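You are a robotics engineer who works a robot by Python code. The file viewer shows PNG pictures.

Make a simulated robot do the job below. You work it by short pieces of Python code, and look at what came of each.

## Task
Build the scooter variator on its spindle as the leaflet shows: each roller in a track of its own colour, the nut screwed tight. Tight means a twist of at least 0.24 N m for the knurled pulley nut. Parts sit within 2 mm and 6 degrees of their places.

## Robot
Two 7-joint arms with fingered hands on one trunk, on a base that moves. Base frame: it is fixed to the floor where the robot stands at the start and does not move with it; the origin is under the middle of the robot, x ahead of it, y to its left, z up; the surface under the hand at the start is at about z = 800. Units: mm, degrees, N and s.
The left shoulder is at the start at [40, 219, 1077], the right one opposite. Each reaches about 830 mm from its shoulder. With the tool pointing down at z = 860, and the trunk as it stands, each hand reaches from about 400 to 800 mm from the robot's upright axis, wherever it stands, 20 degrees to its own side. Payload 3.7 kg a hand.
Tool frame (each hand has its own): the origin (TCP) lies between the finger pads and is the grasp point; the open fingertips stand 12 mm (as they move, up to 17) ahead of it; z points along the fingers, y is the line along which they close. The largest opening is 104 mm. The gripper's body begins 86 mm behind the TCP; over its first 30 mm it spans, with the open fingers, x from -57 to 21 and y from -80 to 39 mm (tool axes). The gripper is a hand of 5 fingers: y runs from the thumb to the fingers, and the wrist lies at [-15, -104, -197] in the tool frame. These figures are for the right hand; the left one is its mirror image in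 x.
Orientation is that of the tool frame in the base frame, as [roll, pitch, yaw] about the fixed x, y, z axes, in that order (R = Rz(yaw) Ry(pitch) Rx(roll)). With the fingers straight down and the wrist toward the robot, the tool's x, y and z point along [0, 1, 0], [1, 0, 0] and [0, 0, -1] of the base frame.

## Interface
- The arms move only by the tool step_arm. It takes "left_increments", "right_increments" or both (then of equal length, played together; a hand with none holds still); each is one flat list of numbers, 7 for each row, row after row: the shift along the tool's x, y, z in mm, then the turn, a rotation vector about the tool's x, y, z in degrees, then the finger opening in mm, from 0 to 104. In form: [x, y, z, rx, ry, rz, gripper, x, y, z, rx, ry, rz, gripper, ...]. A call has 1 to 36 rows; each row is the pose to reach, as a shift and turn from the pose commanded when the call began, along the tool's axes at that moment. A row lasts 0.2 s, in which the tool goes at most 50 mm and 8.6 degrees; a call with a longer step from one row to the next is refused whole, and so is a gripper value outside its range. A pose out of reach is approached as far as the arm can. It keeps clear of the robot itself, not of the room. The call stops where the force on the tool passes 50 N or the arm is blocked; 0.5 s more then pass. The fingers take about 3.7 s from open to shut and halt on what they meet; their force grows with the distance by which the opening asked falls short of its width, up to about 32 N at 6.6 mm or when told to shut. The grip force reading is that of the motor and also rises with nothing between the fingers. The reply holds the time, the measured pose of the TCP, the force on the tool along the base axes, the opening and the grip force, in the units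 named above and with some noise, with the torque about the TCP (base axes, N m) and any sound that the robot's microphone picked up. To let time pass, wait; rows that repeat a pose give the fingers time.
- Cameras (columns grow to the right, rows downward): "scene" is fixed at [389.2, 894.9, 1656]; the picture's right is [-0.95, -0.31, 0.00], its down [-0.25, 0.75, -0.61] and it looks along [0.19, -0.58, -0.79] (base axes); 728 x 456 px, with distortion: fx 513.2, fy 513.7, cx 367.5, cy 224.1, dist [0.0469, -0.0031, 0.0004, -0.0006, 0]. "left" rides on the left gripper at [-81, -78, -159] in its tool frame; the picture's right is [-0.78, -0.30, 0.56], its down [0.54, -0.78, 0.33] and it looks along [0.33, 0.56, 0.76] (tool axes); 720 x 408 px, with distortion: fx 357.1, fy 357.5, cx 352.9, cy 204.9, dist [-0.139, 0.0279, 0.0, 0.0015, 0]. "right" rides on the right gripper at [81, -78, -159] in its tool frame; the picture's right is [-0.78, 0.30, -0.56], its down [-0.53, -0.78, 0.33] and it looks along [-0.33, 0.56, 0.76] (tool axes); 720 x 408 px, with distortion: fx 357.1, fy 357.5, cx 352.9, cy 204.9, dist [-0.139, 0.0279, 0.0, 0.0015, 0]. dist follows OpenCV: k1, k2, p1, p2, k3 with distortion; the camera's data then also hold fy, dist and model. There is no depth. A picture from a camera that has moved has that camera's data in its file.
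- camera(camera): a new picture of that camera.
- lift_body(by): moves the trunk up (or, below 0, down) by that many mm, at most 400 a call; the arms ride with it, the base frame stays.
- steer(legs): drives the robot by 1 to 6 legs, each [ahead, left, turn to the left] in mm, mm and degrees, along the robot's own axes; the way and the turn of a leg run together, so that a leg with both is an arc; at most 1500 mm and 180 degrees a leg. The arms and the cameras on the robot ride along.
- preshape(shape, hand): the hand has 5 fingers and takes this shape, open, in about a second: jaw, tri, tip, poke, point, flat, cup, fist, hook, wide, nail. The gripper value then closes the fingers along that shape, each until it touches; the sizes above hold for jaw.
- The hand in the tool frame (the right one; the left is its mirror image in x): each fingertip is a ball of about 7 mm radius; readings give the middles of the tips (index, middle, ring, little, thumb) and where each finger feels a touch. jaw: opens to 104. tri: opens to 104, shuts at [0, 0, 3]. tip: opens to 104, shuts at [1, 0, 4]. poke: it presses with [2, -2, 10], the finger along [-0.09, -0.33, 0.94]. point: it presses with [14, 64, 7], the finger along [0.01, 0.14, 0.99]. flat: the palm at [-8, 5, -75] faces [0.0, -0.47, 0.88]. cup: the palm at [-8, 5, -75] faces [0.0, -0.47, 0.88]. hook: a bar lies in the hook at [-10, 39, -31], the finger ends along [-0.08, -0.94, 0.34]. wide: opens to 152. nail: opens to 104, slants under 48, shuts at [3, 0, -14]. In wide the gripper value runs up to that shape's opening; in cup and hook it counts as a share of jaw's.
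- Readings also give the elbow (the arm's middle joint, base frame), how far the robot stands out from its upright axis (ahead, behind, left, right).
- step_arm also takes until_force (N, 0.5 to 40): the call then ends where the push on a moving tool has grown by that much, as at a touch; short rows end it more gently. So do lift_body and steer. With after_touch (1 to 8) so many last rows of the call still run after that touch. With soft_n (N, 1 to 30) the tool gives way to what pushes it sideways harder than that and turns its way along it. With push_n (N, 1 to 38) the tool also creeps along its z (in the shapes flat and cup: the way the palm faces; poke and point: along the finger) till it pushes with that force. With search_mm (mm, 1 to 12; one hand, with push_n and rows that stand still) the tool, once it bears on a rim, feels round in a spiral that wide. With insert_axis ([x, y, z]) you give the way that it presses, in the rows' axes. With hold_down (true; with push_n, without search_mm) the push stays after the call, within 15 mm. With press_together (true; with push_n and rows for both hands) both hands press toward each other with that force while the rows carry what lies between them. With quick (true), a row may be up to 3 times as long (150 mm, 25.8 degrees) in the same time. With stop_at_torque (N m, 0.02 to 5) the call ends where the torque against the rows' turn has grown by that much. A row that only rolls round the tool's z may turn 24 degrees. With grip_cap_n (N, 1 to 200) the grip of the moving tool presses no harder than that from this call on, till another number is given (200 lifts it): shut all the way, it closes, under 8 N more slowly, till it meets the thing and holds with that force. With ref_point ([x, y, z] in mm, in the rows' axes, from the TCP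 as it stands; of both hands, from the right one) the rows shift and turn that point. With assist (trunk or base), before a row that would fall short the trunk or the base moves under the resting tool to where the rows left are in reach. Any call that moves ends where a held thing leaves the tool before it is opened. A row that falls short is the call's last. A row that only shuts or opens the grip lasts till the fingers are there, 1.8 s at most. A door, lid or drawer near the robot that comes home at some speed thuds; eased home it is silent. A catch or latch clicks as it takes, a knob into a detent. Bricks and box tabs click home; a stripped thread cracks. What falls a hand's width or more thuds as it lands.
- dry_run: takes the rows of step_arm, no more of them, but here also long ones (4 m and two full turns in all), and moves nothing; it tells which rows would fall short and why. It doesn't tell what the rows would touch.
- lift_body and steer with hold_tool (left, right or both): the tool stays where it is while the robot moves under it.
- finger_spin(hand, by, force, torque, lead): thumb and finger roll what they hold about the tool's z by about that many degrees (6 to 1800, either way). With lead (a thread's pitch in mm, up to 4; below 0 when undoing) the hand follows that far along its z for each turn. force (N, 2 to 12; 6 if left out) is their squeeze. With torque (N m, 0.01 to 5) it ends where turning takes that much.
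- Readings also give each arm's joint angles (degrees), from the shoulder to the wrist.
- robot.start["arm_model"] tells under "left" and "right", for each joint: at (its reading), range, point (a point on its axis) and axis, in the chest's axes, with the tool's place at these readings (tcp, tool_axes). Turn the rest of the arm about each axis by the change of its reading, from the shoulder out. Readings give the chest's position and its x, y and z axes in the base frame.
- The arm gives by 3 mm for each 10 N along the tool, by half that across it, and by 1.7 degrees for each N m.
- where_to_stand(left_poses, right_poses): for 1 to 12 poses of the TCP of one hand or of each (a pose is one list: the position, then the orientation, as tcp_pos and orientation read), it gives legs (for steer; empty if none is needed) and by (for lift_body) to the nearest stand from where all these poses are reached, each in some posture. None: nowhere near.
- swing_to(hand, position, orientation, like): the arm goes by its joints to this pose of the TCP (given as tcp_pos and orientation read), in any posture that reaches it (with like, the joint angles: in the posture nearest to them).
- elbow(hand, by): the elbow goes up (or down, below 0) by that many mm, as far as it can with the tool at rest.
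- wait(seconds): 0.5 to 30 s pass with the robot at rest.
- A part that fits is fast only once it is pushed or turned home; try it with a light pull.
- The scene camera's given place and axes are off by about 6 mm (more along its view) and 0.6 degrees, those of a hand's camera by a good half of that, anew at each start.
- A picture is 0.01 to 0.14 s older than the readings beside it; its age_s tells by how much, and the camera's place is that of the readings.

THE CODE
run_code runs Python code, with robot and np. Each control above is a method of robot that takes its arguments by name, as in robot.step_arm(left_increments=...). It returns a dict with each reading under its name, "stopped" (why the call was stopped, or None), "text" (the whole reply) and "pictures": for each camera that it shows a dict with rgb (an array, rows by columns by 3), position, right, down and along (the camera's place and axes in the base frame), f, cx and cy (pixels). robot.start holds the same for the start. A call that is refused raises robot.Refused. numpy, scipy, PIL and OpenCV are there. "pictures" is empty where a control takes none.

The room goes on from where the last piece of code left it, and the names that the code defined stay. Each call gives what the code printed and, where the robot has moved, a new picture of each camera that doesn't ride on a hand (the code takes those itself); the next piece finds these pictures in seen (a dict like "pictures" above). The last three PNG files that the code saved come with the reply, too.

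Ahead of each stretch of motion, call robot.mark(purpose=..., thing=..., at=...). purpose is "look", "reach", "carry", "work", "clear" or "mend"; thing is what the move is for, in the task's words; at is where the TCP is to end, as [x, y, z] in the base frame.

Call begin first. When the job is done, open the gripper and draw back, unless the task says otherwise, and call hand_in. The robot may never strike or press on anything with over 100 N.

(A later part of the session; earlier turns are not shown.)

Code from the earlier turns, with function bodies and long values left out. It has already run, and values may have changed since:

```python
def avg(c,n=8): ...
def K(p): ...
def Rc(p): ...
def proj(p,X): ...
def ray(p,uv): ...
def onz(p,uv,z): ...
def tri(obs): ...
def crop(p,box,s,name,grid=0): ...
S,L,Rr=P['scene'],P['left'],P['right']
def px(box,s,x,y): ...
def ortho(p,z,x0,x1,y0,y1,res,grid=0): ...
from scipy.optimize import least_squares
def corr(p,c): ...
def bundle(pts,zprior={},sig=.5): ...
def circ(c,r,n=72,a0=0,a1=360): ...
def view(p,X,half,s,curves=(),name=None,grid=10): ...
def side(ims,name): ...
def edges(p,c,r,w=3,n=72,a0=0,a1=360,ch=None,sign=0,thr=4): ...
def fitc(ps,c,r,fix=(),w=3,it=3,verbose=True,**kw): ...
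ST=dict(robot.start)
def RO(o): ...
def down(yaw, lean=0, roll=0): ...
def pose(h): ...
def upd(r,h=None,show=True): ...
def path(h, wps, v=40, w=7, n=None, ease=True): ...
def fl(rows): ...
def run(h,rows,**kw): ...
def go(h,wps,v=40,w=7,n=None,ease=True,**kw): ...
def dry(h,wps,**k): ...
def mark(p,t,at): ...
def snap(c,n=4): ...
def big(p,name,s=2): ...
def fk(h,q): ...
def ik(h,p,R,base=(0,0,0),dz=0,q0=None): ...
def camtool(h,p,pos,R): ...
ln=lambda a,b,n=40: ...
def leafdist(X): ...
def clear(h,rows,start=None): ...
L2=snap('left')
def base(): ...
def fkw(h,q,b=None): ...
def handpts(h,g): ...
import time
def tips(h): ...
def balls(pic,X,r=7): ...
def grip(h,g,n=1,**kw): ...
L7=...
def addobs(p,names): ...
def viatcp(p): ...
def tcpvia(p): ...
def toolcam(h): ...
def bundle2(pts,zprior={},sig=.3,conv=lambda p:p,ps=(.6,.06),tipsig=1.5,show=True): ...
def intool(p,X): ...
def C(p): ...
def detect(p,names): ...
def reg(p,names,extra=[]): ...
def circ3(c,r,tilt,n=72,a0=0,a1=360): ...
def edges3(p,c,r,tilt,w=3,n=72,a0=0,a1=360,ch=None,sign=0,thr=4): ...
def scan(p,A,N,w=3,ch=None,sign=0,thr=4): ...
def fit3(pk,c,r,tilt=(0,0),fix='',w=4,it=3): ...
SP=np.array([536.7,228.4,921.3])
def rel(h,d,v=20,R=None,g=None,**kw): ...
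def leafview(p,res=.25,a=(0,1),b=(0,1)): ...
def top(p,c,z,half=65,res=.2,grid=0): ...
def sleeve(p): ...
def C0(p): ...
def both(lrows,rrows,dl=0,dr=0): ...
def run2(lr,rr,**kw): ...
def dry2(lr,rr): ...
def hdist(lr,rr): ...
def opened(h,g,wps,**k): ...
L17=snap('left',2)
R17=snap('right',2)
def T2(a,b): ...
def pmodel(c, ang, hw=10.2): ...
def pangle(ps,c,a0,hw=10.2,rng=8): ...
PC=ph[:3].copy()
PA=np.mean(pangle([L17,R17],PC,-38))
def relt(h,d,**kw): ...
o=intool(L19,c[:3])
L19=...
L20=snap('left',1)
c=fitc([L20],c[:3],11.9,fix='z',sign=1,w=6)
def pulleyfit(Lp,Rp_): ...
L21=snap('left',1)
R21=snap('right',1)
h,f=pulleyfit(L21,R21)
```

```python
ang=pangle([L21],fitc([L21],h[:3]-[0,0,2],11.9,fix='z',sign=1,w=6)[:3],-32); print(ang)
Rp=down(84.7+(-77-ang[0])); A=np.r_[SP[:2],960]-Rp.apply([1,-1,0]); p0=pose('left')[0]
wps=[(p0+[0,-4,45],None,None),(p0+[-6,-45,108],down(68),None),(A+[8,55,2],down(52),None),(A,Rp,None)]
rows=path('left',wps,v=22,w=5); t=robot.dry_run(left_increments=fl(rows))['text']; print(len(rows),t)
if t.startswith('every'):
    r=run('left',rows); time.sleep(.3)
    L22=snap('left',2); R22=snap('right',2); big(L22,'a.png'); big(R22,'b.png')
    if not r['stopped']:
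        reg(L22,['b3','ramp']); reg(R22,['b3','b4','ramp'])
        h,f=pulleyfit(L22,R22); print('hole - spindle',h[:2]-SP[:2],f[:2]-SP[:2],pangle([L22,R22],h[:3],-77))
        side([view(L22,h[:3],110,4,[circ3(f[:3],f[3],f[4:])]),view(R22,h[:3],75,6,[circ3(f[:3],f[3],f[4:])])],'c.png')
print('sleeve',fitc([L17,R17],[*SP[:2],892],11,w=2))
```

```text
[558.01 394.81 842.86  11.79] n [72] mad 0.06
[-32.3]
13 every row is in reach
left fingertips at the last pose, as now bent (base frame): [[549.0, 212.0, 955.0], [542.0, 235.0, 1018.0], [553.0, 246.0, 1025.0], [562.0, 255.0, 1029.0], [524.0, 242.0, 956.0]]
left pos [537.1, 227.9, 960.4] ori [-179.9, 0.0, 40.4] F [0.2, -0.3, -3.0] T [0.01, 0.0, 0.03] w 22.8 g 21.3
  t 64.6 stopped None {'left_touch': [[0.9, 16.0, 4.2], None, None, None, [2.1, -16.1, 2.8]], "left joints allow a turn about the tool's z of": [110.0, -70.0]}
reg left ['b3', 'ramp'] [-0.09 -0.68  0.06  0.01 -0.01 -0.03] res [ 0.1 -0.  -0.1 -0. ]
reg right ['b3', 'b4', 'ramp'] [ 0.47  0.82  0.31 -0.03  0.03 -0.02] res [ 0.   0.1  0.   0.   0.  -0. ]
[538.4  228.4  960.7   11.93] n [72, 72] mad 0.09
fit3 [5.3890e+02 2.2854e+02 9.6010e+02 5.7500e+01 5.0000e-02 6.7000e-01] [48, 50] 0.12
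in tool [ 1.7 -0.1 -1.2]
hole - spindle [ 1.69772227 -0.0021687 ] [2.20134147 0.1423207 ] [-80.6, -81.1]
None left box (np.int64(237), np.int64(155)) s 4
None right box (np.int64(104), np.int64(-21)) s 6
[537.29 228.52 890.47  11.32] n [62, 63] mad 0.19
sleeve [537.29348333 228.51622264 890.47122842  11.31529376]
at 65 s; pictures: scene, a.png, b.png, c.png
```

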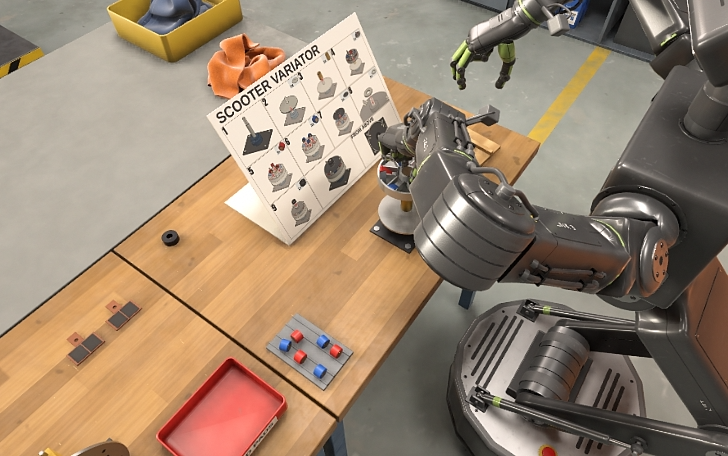

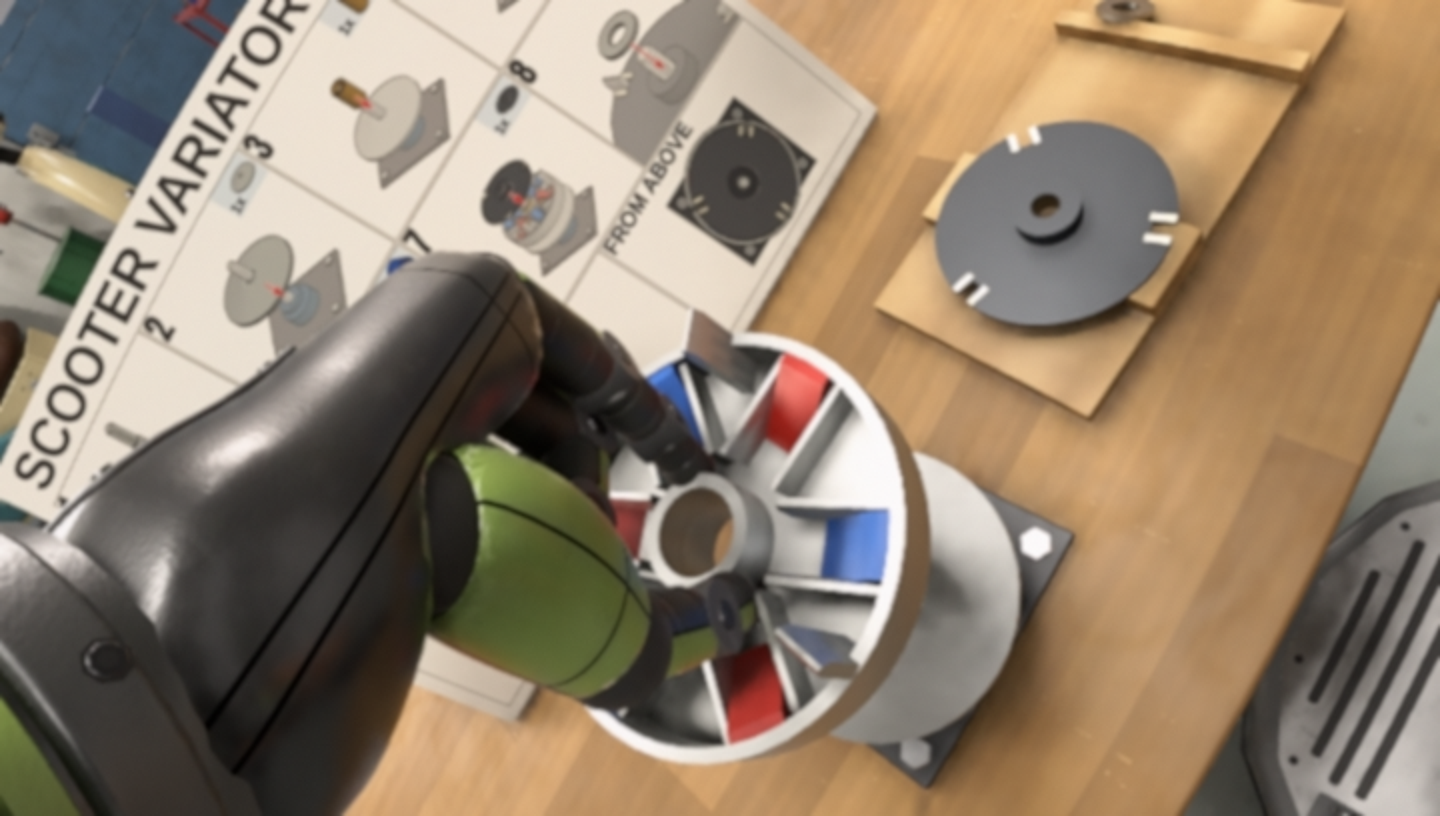

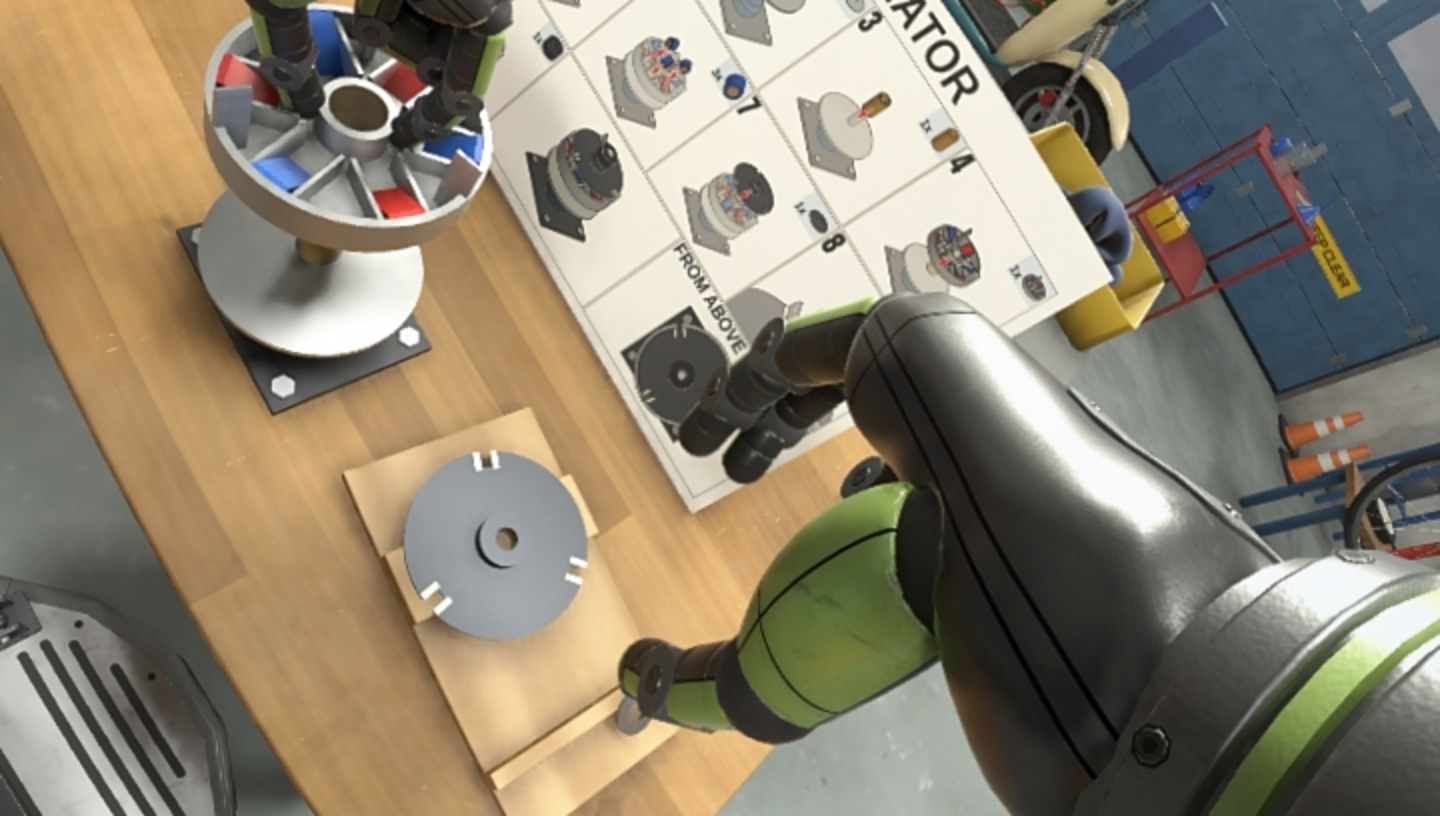

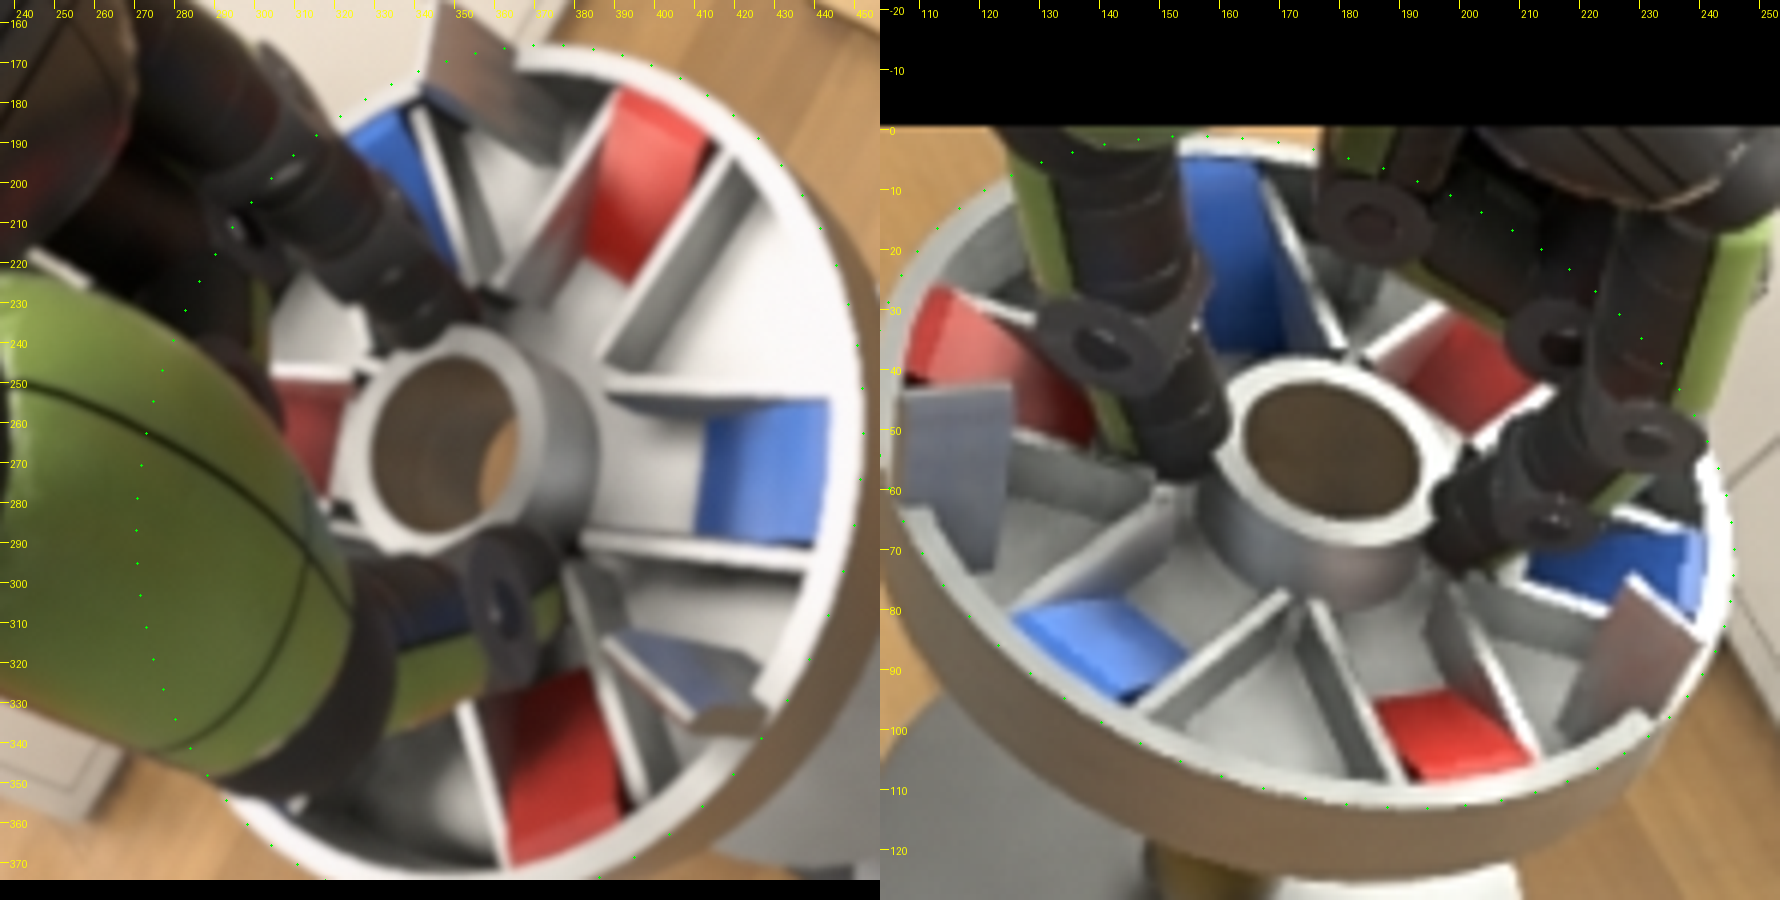

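```python
p0=pose('left')[0]
go('left',[(p0+[-1.4,0,-35],down(44.2),None)],v=12); time.sleep(.2)
L23=snap('left',2); R23=snap('right',2); reg(L23,['b3','ramp']); reg(R23,['b3','b4','ramp'])
h,f=pulleyfit(L23,R23); print('hole - spindle',h[:2]-SP[:2],f[:2]-SP[:2],pangle([L23,R23],h[:3],-77))
```

```text
left pos [535.0, 228.5, 926.2] ori [-179.9, 0.3, 43.8] F [-0.4, 0.0, -2.8] T [-0.01, 0.04, -0.03] w 22.7 g 21.8
  t 65.9 stopped None {'left_touch': [[-0.4, 15.8, 3.1], None, None, None, [1.2, -15.2, 3.2]], "left joints allow a turn about the tool's z of": [10.0, -60.0]}
reg left ['b3', 'ramp'] [-0.05  0.34 -0.16 -0.01  0.    0.01] res [-0.  0.  0. -0.]
reg right ['b3', 'b4', 'ramp'] [ 0.46  0.85  0.22 -0.03  0.02 -0.02] res [ 0.   0.1  0.   0.   0.  -0. ]
[535.87 227.77 926.33  11.82] n [70, 72] mad 0.11
fit3 [ 5.3627e+02  2.2785e+02  9.2594e+02  5.7500e+01 -5.9000e-01  9.5000e-01] [47, 50] 0.1
in tool [ 1.8 -1.2 -0.9]
hole - spindle [-0.83109765 -0.62988043] [-0.43060661 -0.55185416] [-75.4, -76.1]
at 66 s; pictures: scene
```

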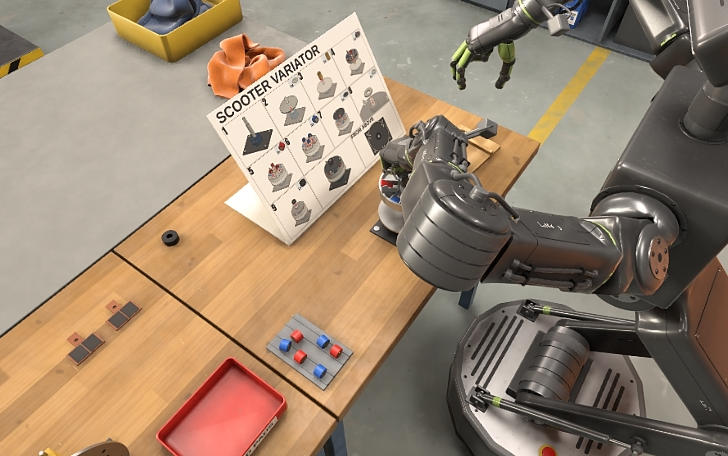

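```python
p0=pose('left')[0]
r=go('left',[(p0+[1.2,.8,-2],None,None),(p0+[1.2,.8,-46],None,None)],v=3.5,ease=False,until_force=6)
L24=snap('left',2); R24=snap('right',2); reg(L24,['b3','ramp']); reg(R24,['b3','b4','ramp'])
h,f=pulleyfit(L24,R24); print('hole - spindle',h[:2]-SP[:2],f[:2]-SP[:2],pangle([L24,R24],f[:3],-77))
side([view(L24,h[:3],110,4,[circ3(f[:3],f[3],f[4:])]),view(R24,h[:3],75,6,[circ3(f[:3],f[3],f[4:])])],'c.png')
```

```text
left pos [535.7, 228.5, 889.0] ori [-179.9, 0.4, 43.8] F [3.2, 0.4, -1.1] T [-0.02, 0.08, -0.03] w 23.2 g 22.4
  t 69.1 stopped stopped in row 13 (left hand): the force on the tool changed by as much as was asked; the commanded pose now lies on the row's line, as far along as the tool got {'left_touch': [[0.5, 15.9, 4.2], [4.9, 2.7, -33.1], None, None, [0.0, -15.9, 3.1]], "left joints allow a turn about the tool's z of": [10.0, -60.0], 'stopped in row 13 (left hand)': "the force on the tool changed by as much as was asked; the commanded pose now lies on the row's line, as far along as the tool got"}
reg left ['b3', 'ramp'] [ 0.84  1.04  0.18 -0.03  0.02  0.02] res [ 0.  -0.   0.   0.1]
reg right ['b3', 'b4', 'ramp'] [ 0.43  0.86  0.26 -0.03  0.02 -0.02] res [ 0.   0.1  0.   0.1  0.  -0. ]
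[536.89 228.68 889.28  12.19] n [62, 66] mad 0.15
fit3 [ 5.3722e+02  2.2874e+02  8.8822e+02  5.7500e+01 -5.2000e-01  1.2400e+00] [49, 53] 0.09
in tool [ 1.1 -1.7 -0.3]
hole - spindle [0.18993906 0.27712637] [0.51894008 0.33517604] [-73.3, -74.4]
None left box (np.int64(238), np.int64(154)) s 4
None right box (np.int64(89), np.int64(28)) s 6
at 69 s; pictures: scene, c.png
```

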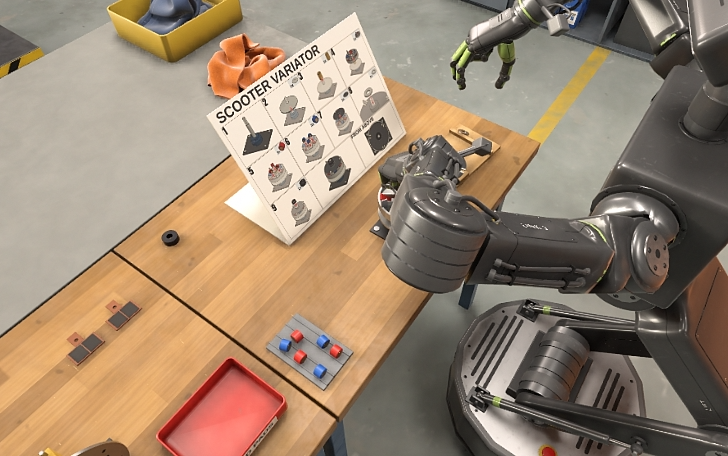

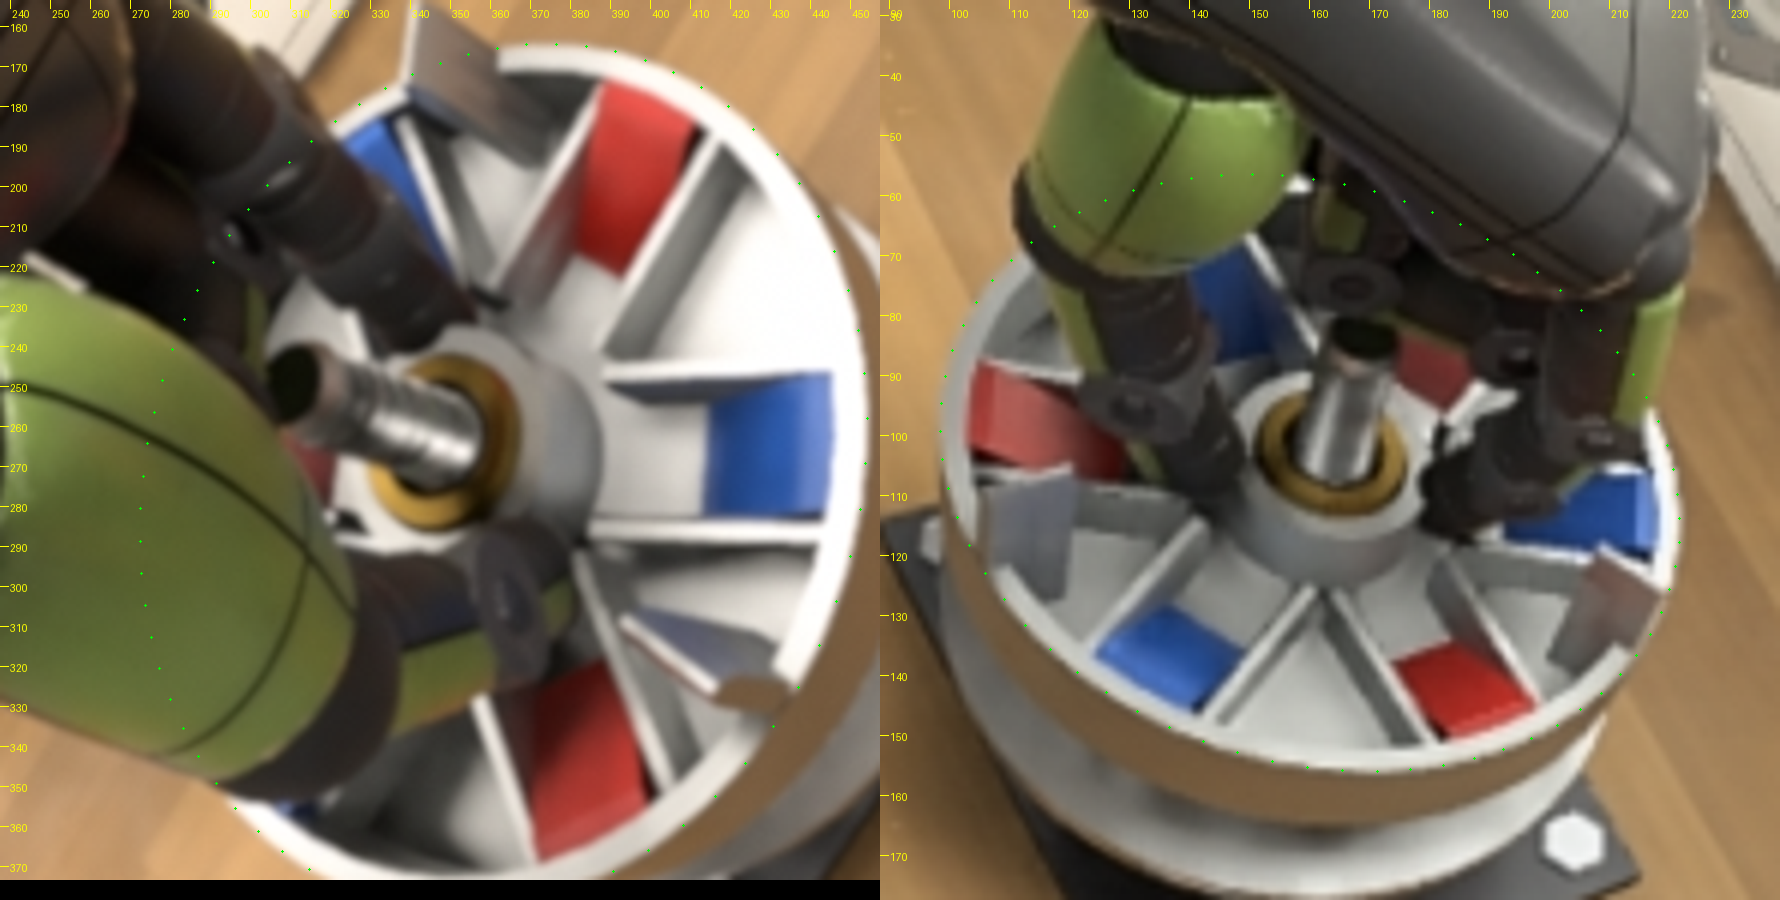

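```python
from scipy.spatial import ConvexHull
def cyl(v,r=10,l=16.5,n=36):
    a=np.radians(v[3]); ax=np.array([np.cos(a),np.sin(a),0]); s=np.array([-ax[1],ax[0],0]); t=np.linspace(0,2*np.pi,n,endpoint=False)[:,None]
    ring=r*(s*np.cos(t)+np.array([0,0,1])*np.sin(t))
    return np.vstack([v[:3]+ring+ax*l/2,v[:3]+ring-ax*l/2])
def fitroller(ps,v,r=10,l=16.5,free=(0,1,2,3),w=3,it=3,verbose=True):
    v=np.r_[v,r,l].astype(float); free=list(free)
    for k in range(it):
        E=[]
        for p in ps:
            q=C(p); uv=proj(q,cyl(v[:4],v[4],v[5])); H=uv[ConvexHull(uv).vertices]; H=np.vstack([H,H[0]]); s=np.r_[0,np.cumsum(np.linalg.norm(np.diff(H,axis=0),axis=1))]
            t=np.linspace(0,s[-1],60,endpoint=False); A=np.c_[np.interp(t,s,H[:,0]),np.interp(t,s,H[:,1])]
            T=np.roll(A,-1,0)-np.roll(A,1,0); N=np.c_[T[:,1],-T[:,0]]; N/=np.linalg.norm(N,axis=1)[:,None]
            if 'sat' not in p:
                f=p['rgb'].astype(float); sat=(f.max(2)-f.min(2)); p['sat']=np.stack([sat]*3,2)
            E.append((q,scan({'rgb':p['sat']},A,N,w if k==0 else 2,sign=-1,thr=8)))
        def f(u):
            vv=v.copy(); vv[free]=u; out=[]
            for q,e in E:
                eq=ConvexHull(proj(q,cyl(vv[:4],vv[4],vv[5]))).equations; out.append((e@eq[:,:2].T+eq[:,2]).max(1))
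            return np.concatenate(out)
        s=least_squares(f,v[free],loss='cauchy',f_scale=.4,diff_step=None); v[free]=s.x
    if verbose: print('roller',v.round(1),[len(e) for q,e in E],np.median(abs(s.fun)).round(2))
    return v
S25=snap('scene',4)
init={'r1':((587,386),-17),'b1':((482,308),-17),'r2':((272,266),70),'b2':((178,338),10),'r3':((300,429),-17),'b3':((457,545),-17)}
RL={}
for k,(uv,a) in init.items():
    X=onz(C(S),[px((263,303),8,*uv)],813); print(k,end=' ')
    RL[k]=fitroller([S,L2,L7],np.r_[X,a],free=range(6),it=4)
    fitroller([S25],RL[k][:4],free=(0,1))
cs=[cyl(v[:4],v[4],v[5],16) for v in RL.values()]
side([view(p,[615,560,812],hf,s,cs) for p,hf,s in ((S25,45,9),(L7,65,7))],'a.png')
side([view(L17,[615,560,812],80,7,cs)],'b.png')
```

```text
r1 roller [571.  547.4 816.5 -16.    9.6  11.9] [60, 60, 60] 0.29
roller [574.3 546.7 816.5 -16.   10.   16.5] [41] 0.36
b1 roller [598.8 538.  816.3 -21.7   9.3  13. ] [55, 55, 60] 0.29
roller [596.3 539.5 816.3 -21.7  10.   16.5] [39] 0.19
r2 roller [645.  543.9 819.7  66.    9.6  11.9] [60, 60, 60] 0.21
roller [645.1 546.3 819.7  66.   10.   16.5] [60] 0.49
b2 roller [6.600e+02 5.656e+02 8.174e+02 4.000e-01 9.200e+00 9.900e+00] [60, 49, 60] 0.2
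roller [6.636e+02 5.653e+02 8.174e+02 4.000e-01 1.000e+01 1.650e+01] [38] 0.44
r3 roller [625.6 576.7 816.5 -13.8   9.4  12.3] [60, 60, 60] 0.24
roller [623.2 577.8 816.5 -13.8  10.   16.5] [59] 0.26
b3 roller [583.  589.9 816.3 -16.4   9.3  13.7] [55, 54, 60] 0.24
roller [581.1 590.8 816.3 -16.4  10.   16.5] [45] 0.22
None scene box (np.int64(264), np.int64(305)) s 9
None left box (np.int64(404), np.int64(251)) s 7
None left box (np.int64(159), np.int64(273)) s 7
at 69 s; pictures: a.png, b.png
```

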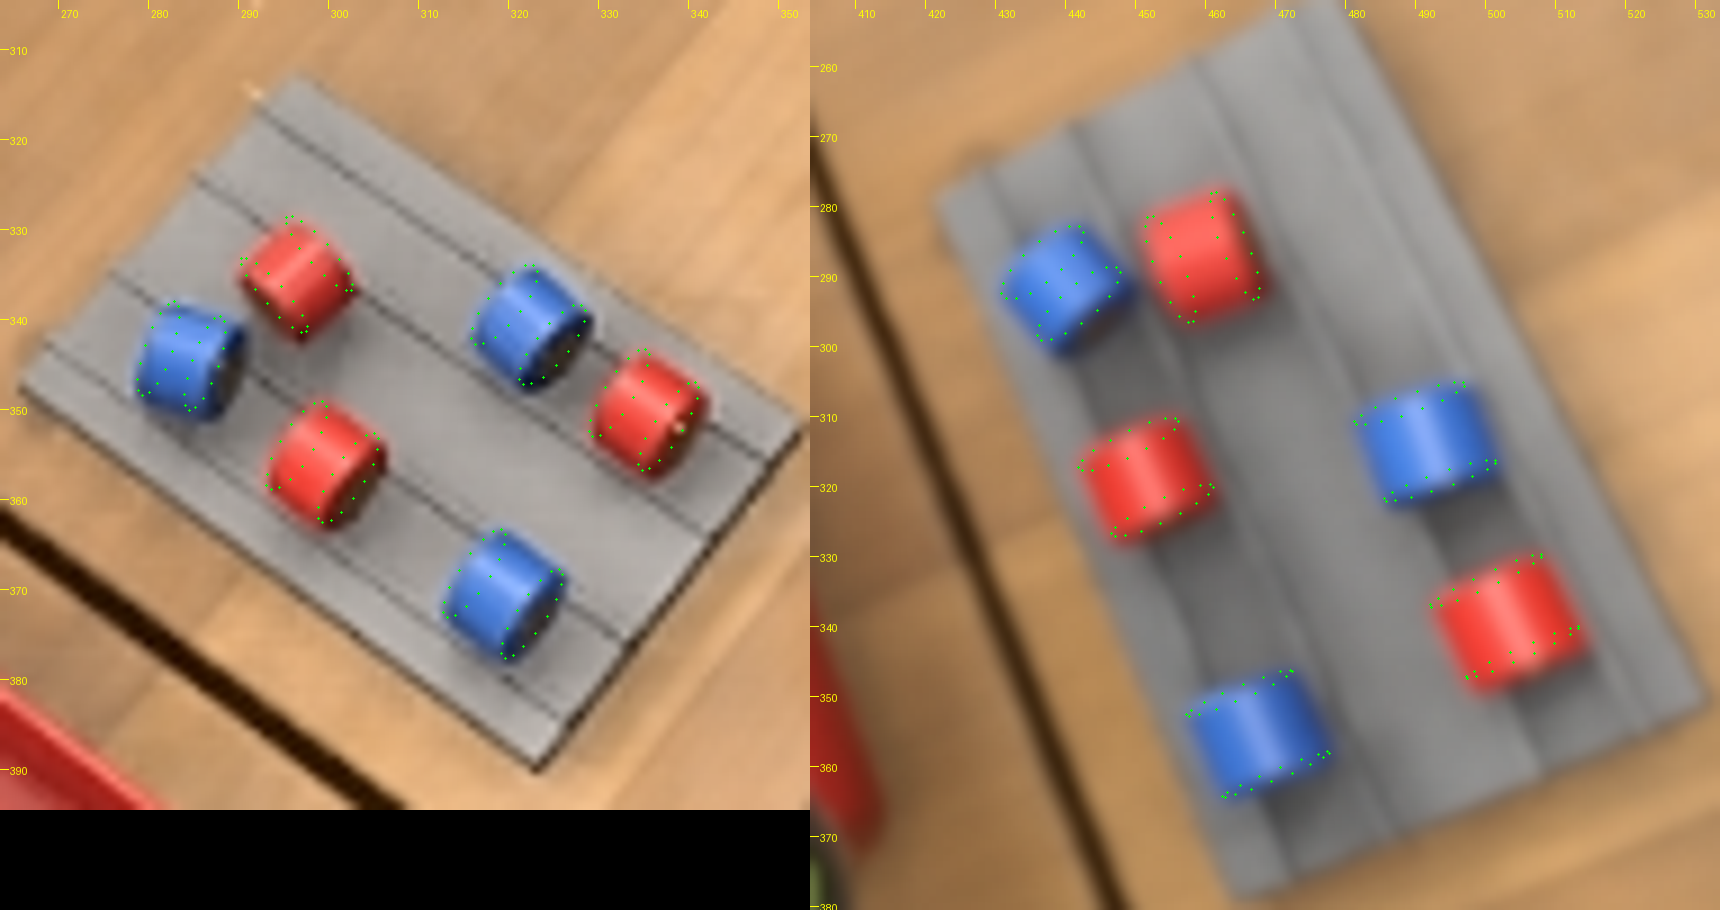

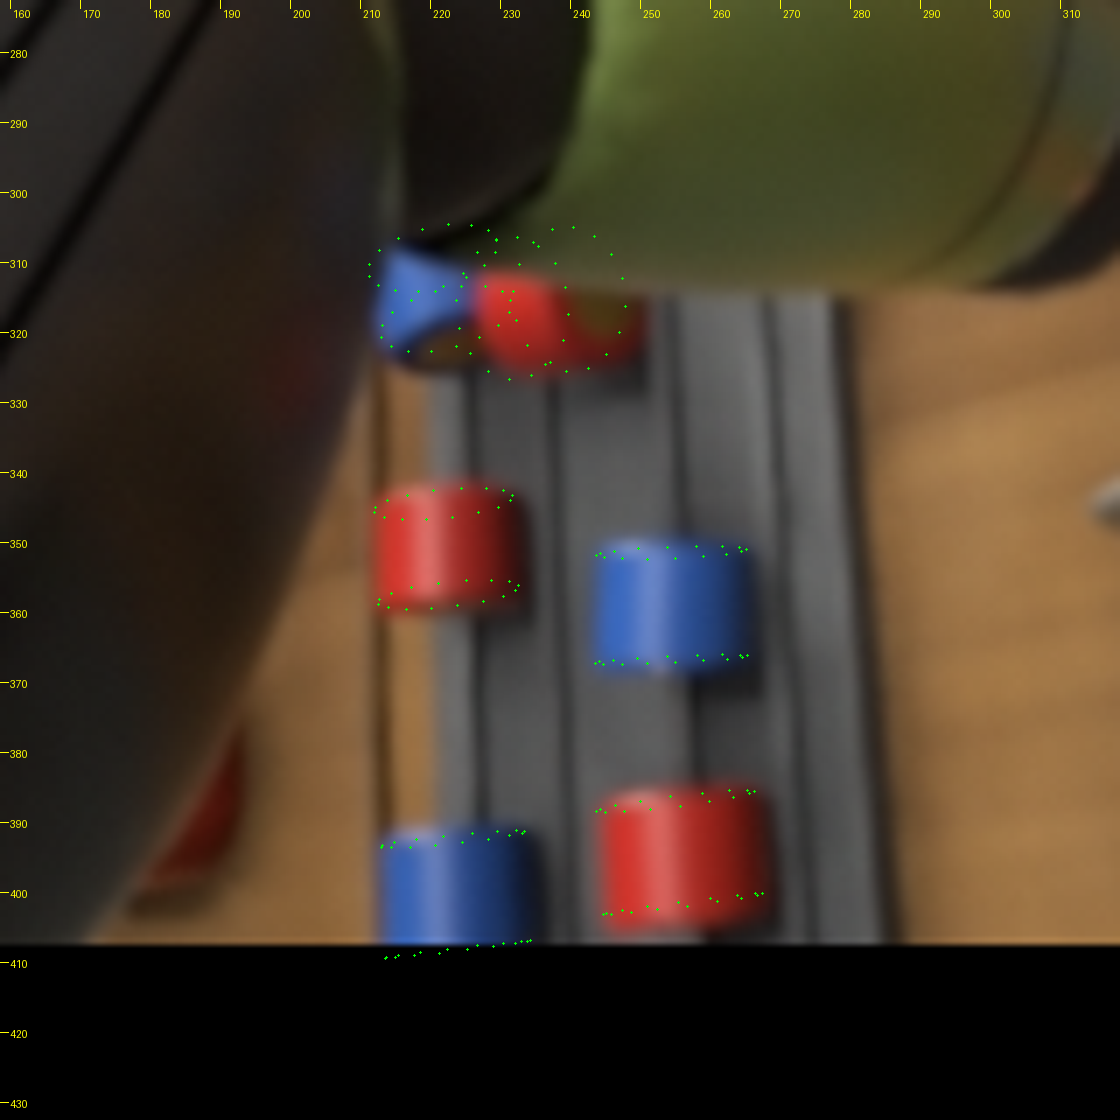

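```python
t,R=tcpvia(L22); q=C(R22)
for nm,uv in (('DIP',(1557,522)),('PIP',(1650,440)),('thumbIP',(1105,350))):
    d=R.inv().apply(ray(q,px((104,-21),6,uv[0]-880,uv[1]))[0]); o=R.inv().apply(q['position']-t); print(nm,(o+d*(-8.5-o[0])/d[0]).round(1))
def setsat(p):
    f=p['rgb'].astype(float); sat=(f.max(2)-f.min(2))/(f.max(2)+15)*255; p['sat']=np.stack([np.minimum(sat,150)]*3,2)
for p in (S,L2,L7,S25,L17): setsat(p)
for k in RL:
    print(k,end=' '); RL[k]=fitroller([S25,L2,L7],RL[k][:4]-[0,0,1,0],l=15.5,free=range(6),it=4)
cs=[cyl(v[:4],v[4],v[5],16) for v in RL.values()]
side([view(p,[615,560,812],hf,s,cs) for p,hf,s in ((S25,45,9),(L7,65,7))],'a.png')
```

```text
DIP [ -8.5  28.9 -11. ]
PIP [ -8.5  35.6 -31.1]
thumbIP [ -8.5 -30.1 -18.2]
r1 roller [570.3 547.7 815.8 -15.   10.3  15.3] [60, 60, 60] 0.28
b1 roller [599.3 537.8 815.6 -23.2   9.9  12.8] [60, 60, 60] 0.35
r2 roller [645.3 544.2 817.7  65.1  10.4  14.1] [60, 60, 60] 0.2
b2 roller [659.5 565.7 816.5   1.4   9.7  12.1] [60, 55, 60] 0.2
r3 roller [625.3 576.7 815.5 -16.3  10.2  14.9] [60, 60, 60] 0.3
b3 roller [583.6 589.7 815.6 -16.4   9.9  13.2] [60, 60, 60] 0.29
None scene box (np.int64(264), np.int64(305)) s 9
None left box (np.int64(404), np.int64(251)) s 7
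at 69 s; pictures: a.png
```

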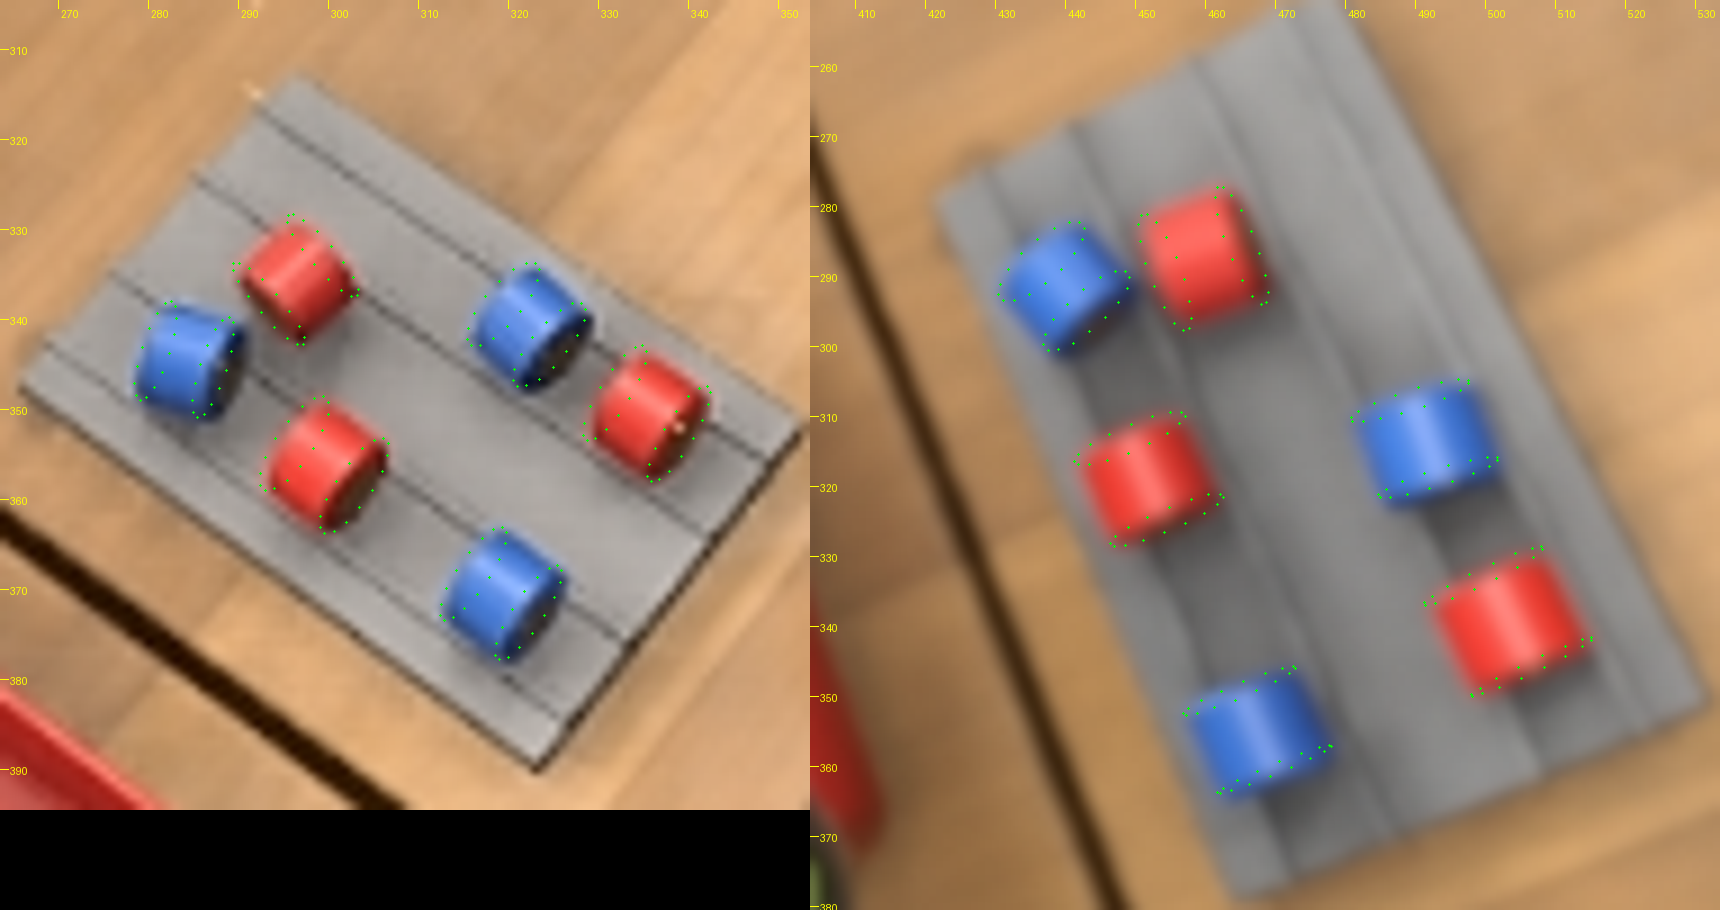

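```python
mark('clear','pulley half',pose('left')[0]+[0,0,55])
run('left',[[0,0,0,0,0,2.5,0],[0,0,0,0,0,2.5,40]])
for k in RL: RL[k][4:]=[10,15]
def hover(k,dy=0,z=30):
    v=RL[k]; R=down(v[3]+90); return v[:3]+R.apply([.3,dy,0])+[0,0,7+z],R
A,Rg=hover('r3',-3.5); p0=pose('left')[0]
wps=[(p0+[0,4,52],None,None),(p0+[25,110,60],down(54),24),(A+[-12,-50,45],down(70),None),(A,Rg,None)]
rows=path('left',wps); t=robot.dry_run(left_increments=fl(rows))['text']; print(len(rows),t)
if ST['left_width']>36 and t.startswith('every'):
    mark('reach','red roller',A-[0,0,30])
    run('left',rows); print(ST['left_fingertips'],ST['left_joint angles']); time.sleep(.3)
    L26=snap('left',2); R26=snap('right',2); S26=snap('scene',2); reg(R26,['b3','b4','ramp'])
    f=fit3([(p,dict(ch=[0,0,1],sign=-1)) for p in (R26,S26)],[*SP[:2],882.5],57.5,fix='r'); print(pangle([R26],f[:3],-77))
    setsat(L26); v=fitroller([L26],RL['r3'][:4],l=15,free=(0,1,3),w=5); print(intool(L26,v[:3]))
    cs=[cyl(u[:4],10,15,16) for u in RL.values()]
    view(L26,v[:3],100,5,[cyl(v[:4],10,15,24)]+balls(L26,tips('left')[[0,4]]),'a.png'); view(R26,f[:3],80,6,pmodel(f[:3],-77),'b.png')
```

```text
left pos [537.4, 228.2, 892.4] ori [179.4, 0.1, 41.3] F [1.8, 5.2, 12.0] T [-0.08, -0.03, 0.02] w 40.8 g 0.0
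  t 70.6 stopped None {'left_touch': [None, [5.7, -0.1, -28.7], None, None, None], "left joints allow a turn about the tool's z of": [10.0, -60.0]}
13 every row is in reach
left fingertips at the last pose, as now bent (base frame): [[646.0, 570.0, 847.0], [618.0, 587.0, 902.0], [622.0, 603.0, 909.0], [623.0, 615.0, 914.0], [593.0, 586.0, 848.0]]
left pos [617.7, 578.0, 852.5] ori [-179.5, -0.2, 73.8] F [0.4, 0.7, -0.3] T [-0.01, 0.01, 0.01] w 24.8 g 0.1
  t 74.6 stopped None {"left joints allow a turn about the tool's z of": [170.0, -80.0]}
[[0.3, 17.7, 3.7], [9.3, -2.8, -47.2], [24.5, -6.5, -55.2], [36.2, -7.7, -62.2], [0.6, -20.1, 3.2]] [-15.2, 61.4, 35.7, 109.3, 66.4, -78.1, 1.6]
reg right ['b3', 'b4', 'ramp'] [ 0.51  0.79  0.14 -0.03  0.02 -0.02] res [-0.   0.  -0.   0.1  0.1 -0. ]
fit3 [ 5.3670e+02  2.2864e+02  8.8345e+02  5.7500e+01 -5.4000e-01 -2.8000e-01] [72, 72] 0.2
[-76.2]
roller [623.7 576.4 815.5 -16.5  10.   15. ] [60] 0.36
[ 2.88715698  5.79542512 35.36434705]
a.png left box (np.int64(276), np.int64(168)) s 5
b.png right box (np.int64(84), np.int64(27)) s 6
at 75 s; pictures: scene, a.png, b.png
```

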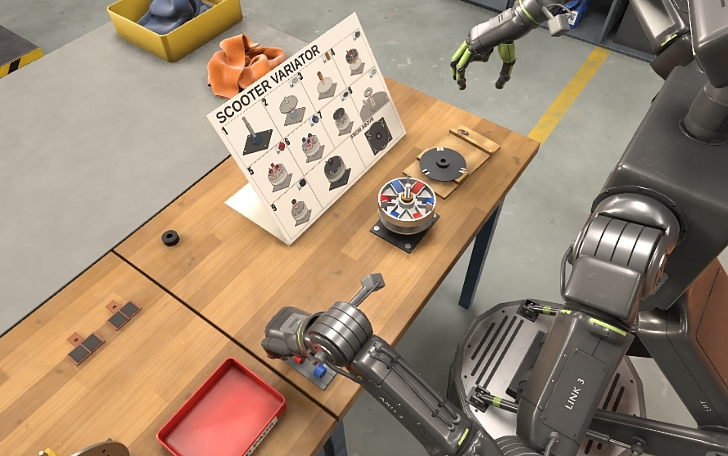

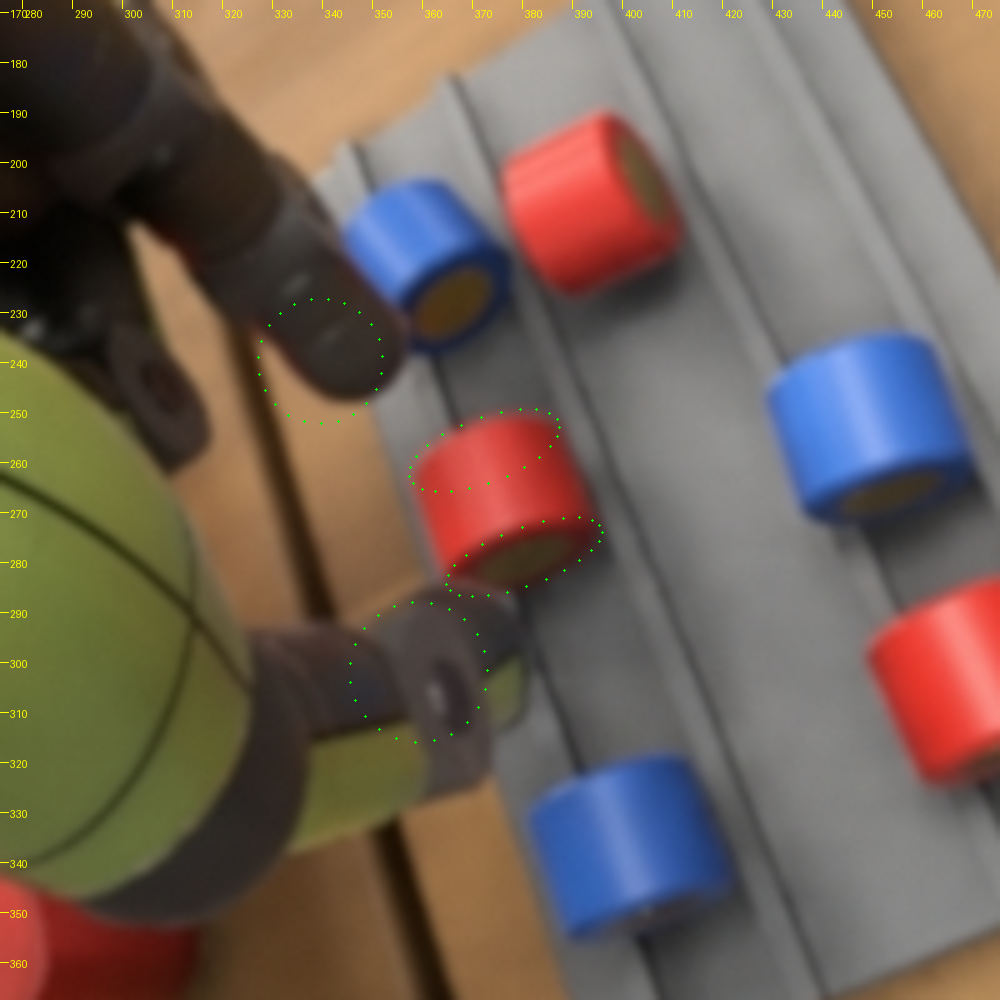

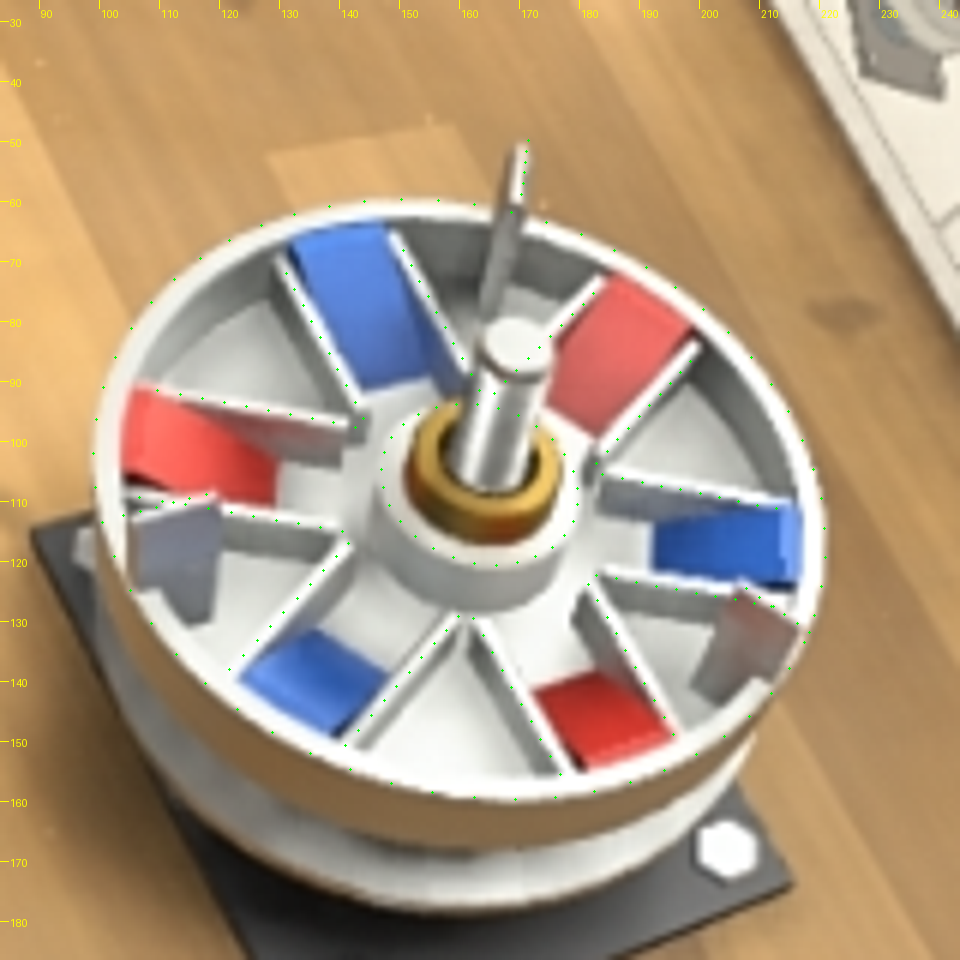

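```python
HUB=np.array([536.7,228.5,883.3]); PA=-76.2
def tipsc(p,h='left'):
    t,R=tcpvia(C0(p)); return t+R.apply(ST[h+'_fingertips'])
for k in RL:
    print(k,end=' '); fitroller([L26,S25,L7],RL[k][:4],l=15,free=range(6),it=4,w=4)
RL26={k:fitroller([L26],RL[k][:4],l=15,free=(0,1,3),w=5) for k in RL}
o=intool(L26,v[:3])
relt('left',o-[.3,2.5,7],v=8)
L27=snap('left',1); setsat(L27); v=fitroller([L27],v[:4],l=15,free=(0,1),w=4); print(intool(L27,v[:3]))
im1=view(L27,v[:3],70,6,[cyl(v[:4],10,15,24)]+balls(L27,tipsc(L27)[[0,4]]))
grip('left',0,1,grip_cap_n=8); print(ST['left_fingertips'])
L28=snap('left',1)
side([im1,view(L28,v[:3],70,6,[cyl(v[:4],10,15,24)]+balls(L28,tipsc(L28)[[0,4]]))],'a.png')
```

```text
r1 roller [569.2 547.7 813.7 -16.7  10.1  15.4] [60, 60, 60] 0.37
b1 roller [598.4 537.9 813.5 -23.7   9.8  14.2] [57, 55, 60] 0.3
r2 roller [645.5 543.6 814.4  64.4  10.2  14.5] [60, 60, 60] 0.32
b2 roller [659.2 565.7 815.2   0.    9.8  11.9] [40, 60, 60] 0.29
r3 roller [625.2 576.9 813.6 -16.3  10.2  14.5] [59, 60, 60] 0.3
b3 roller [583.  589.7 814.3 -18.   10.   13.4] [60, 60, 60] 0.4
roller [568.5 547.4 815.8 -16.4  10.   15. ] [60] 0.36
roller [596.8 537.9 815.6 -25.2  10.   15. ] [57] 0.4
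roller [643.  543.1 817.7  67.1  10.   15. ] [60] 0.29
roller [659.9 565.7 816.5   0.9  10.   15. ] [24] 0.18
roller [623.7 576.4 815.5 -16.5  10.   15. ] [60] 0.36
roller [583.4 588.9 815.6 -17.6  10.   15. ] [42] 0.21
left pos [622.8, 578.6, 823.6] ori [-179.5, -0.2, 73.8] F [-0.3, 0.4, 0.6] T [-0.04, 0.02, -0.02] w 24.8 g 0.1
  t 76.1 stopped None {"left joints allow a turn about the tool's z of": [170.0, -90.0]}
roller [626.6 575.9 815.5 -16.5  10.   15. ] [57] 0.38
[0.1157727  2.422062   6.82437534]
None left box (np.int64(286), np.int64(192)) s 6
left pos [622.8, 578.6, 823.7] ori [-179.5, -0.2, 73.9] F [0.5, 0.5, 0.2] T [0.0, 0.02, 0.01] w 12.2 g 8.1
  t 77.8 stopped None {'left_mean force': [-0.11, 0.01, 0.11], 'left_touch': [[-1.1, 8.6, 4.0], None, None, None, [-0.7, -6.9, 3.4]], 'right_mean force': [0.02, 0.05, -0.03], "left joints allow a turn about the tool's z of": [170.0, -90.0]}
[[-1.3, 13.7, 2.9], [8.8, -2.9, -51.8], [24.1, -7.5, -60.4], [35.5, -6.7, -67.2], [-0.6, -12.4, 2.5]]
None left box (np.int64(286), np.int64(192)) s 6
at 78 s; pictures: scene, a.png
```

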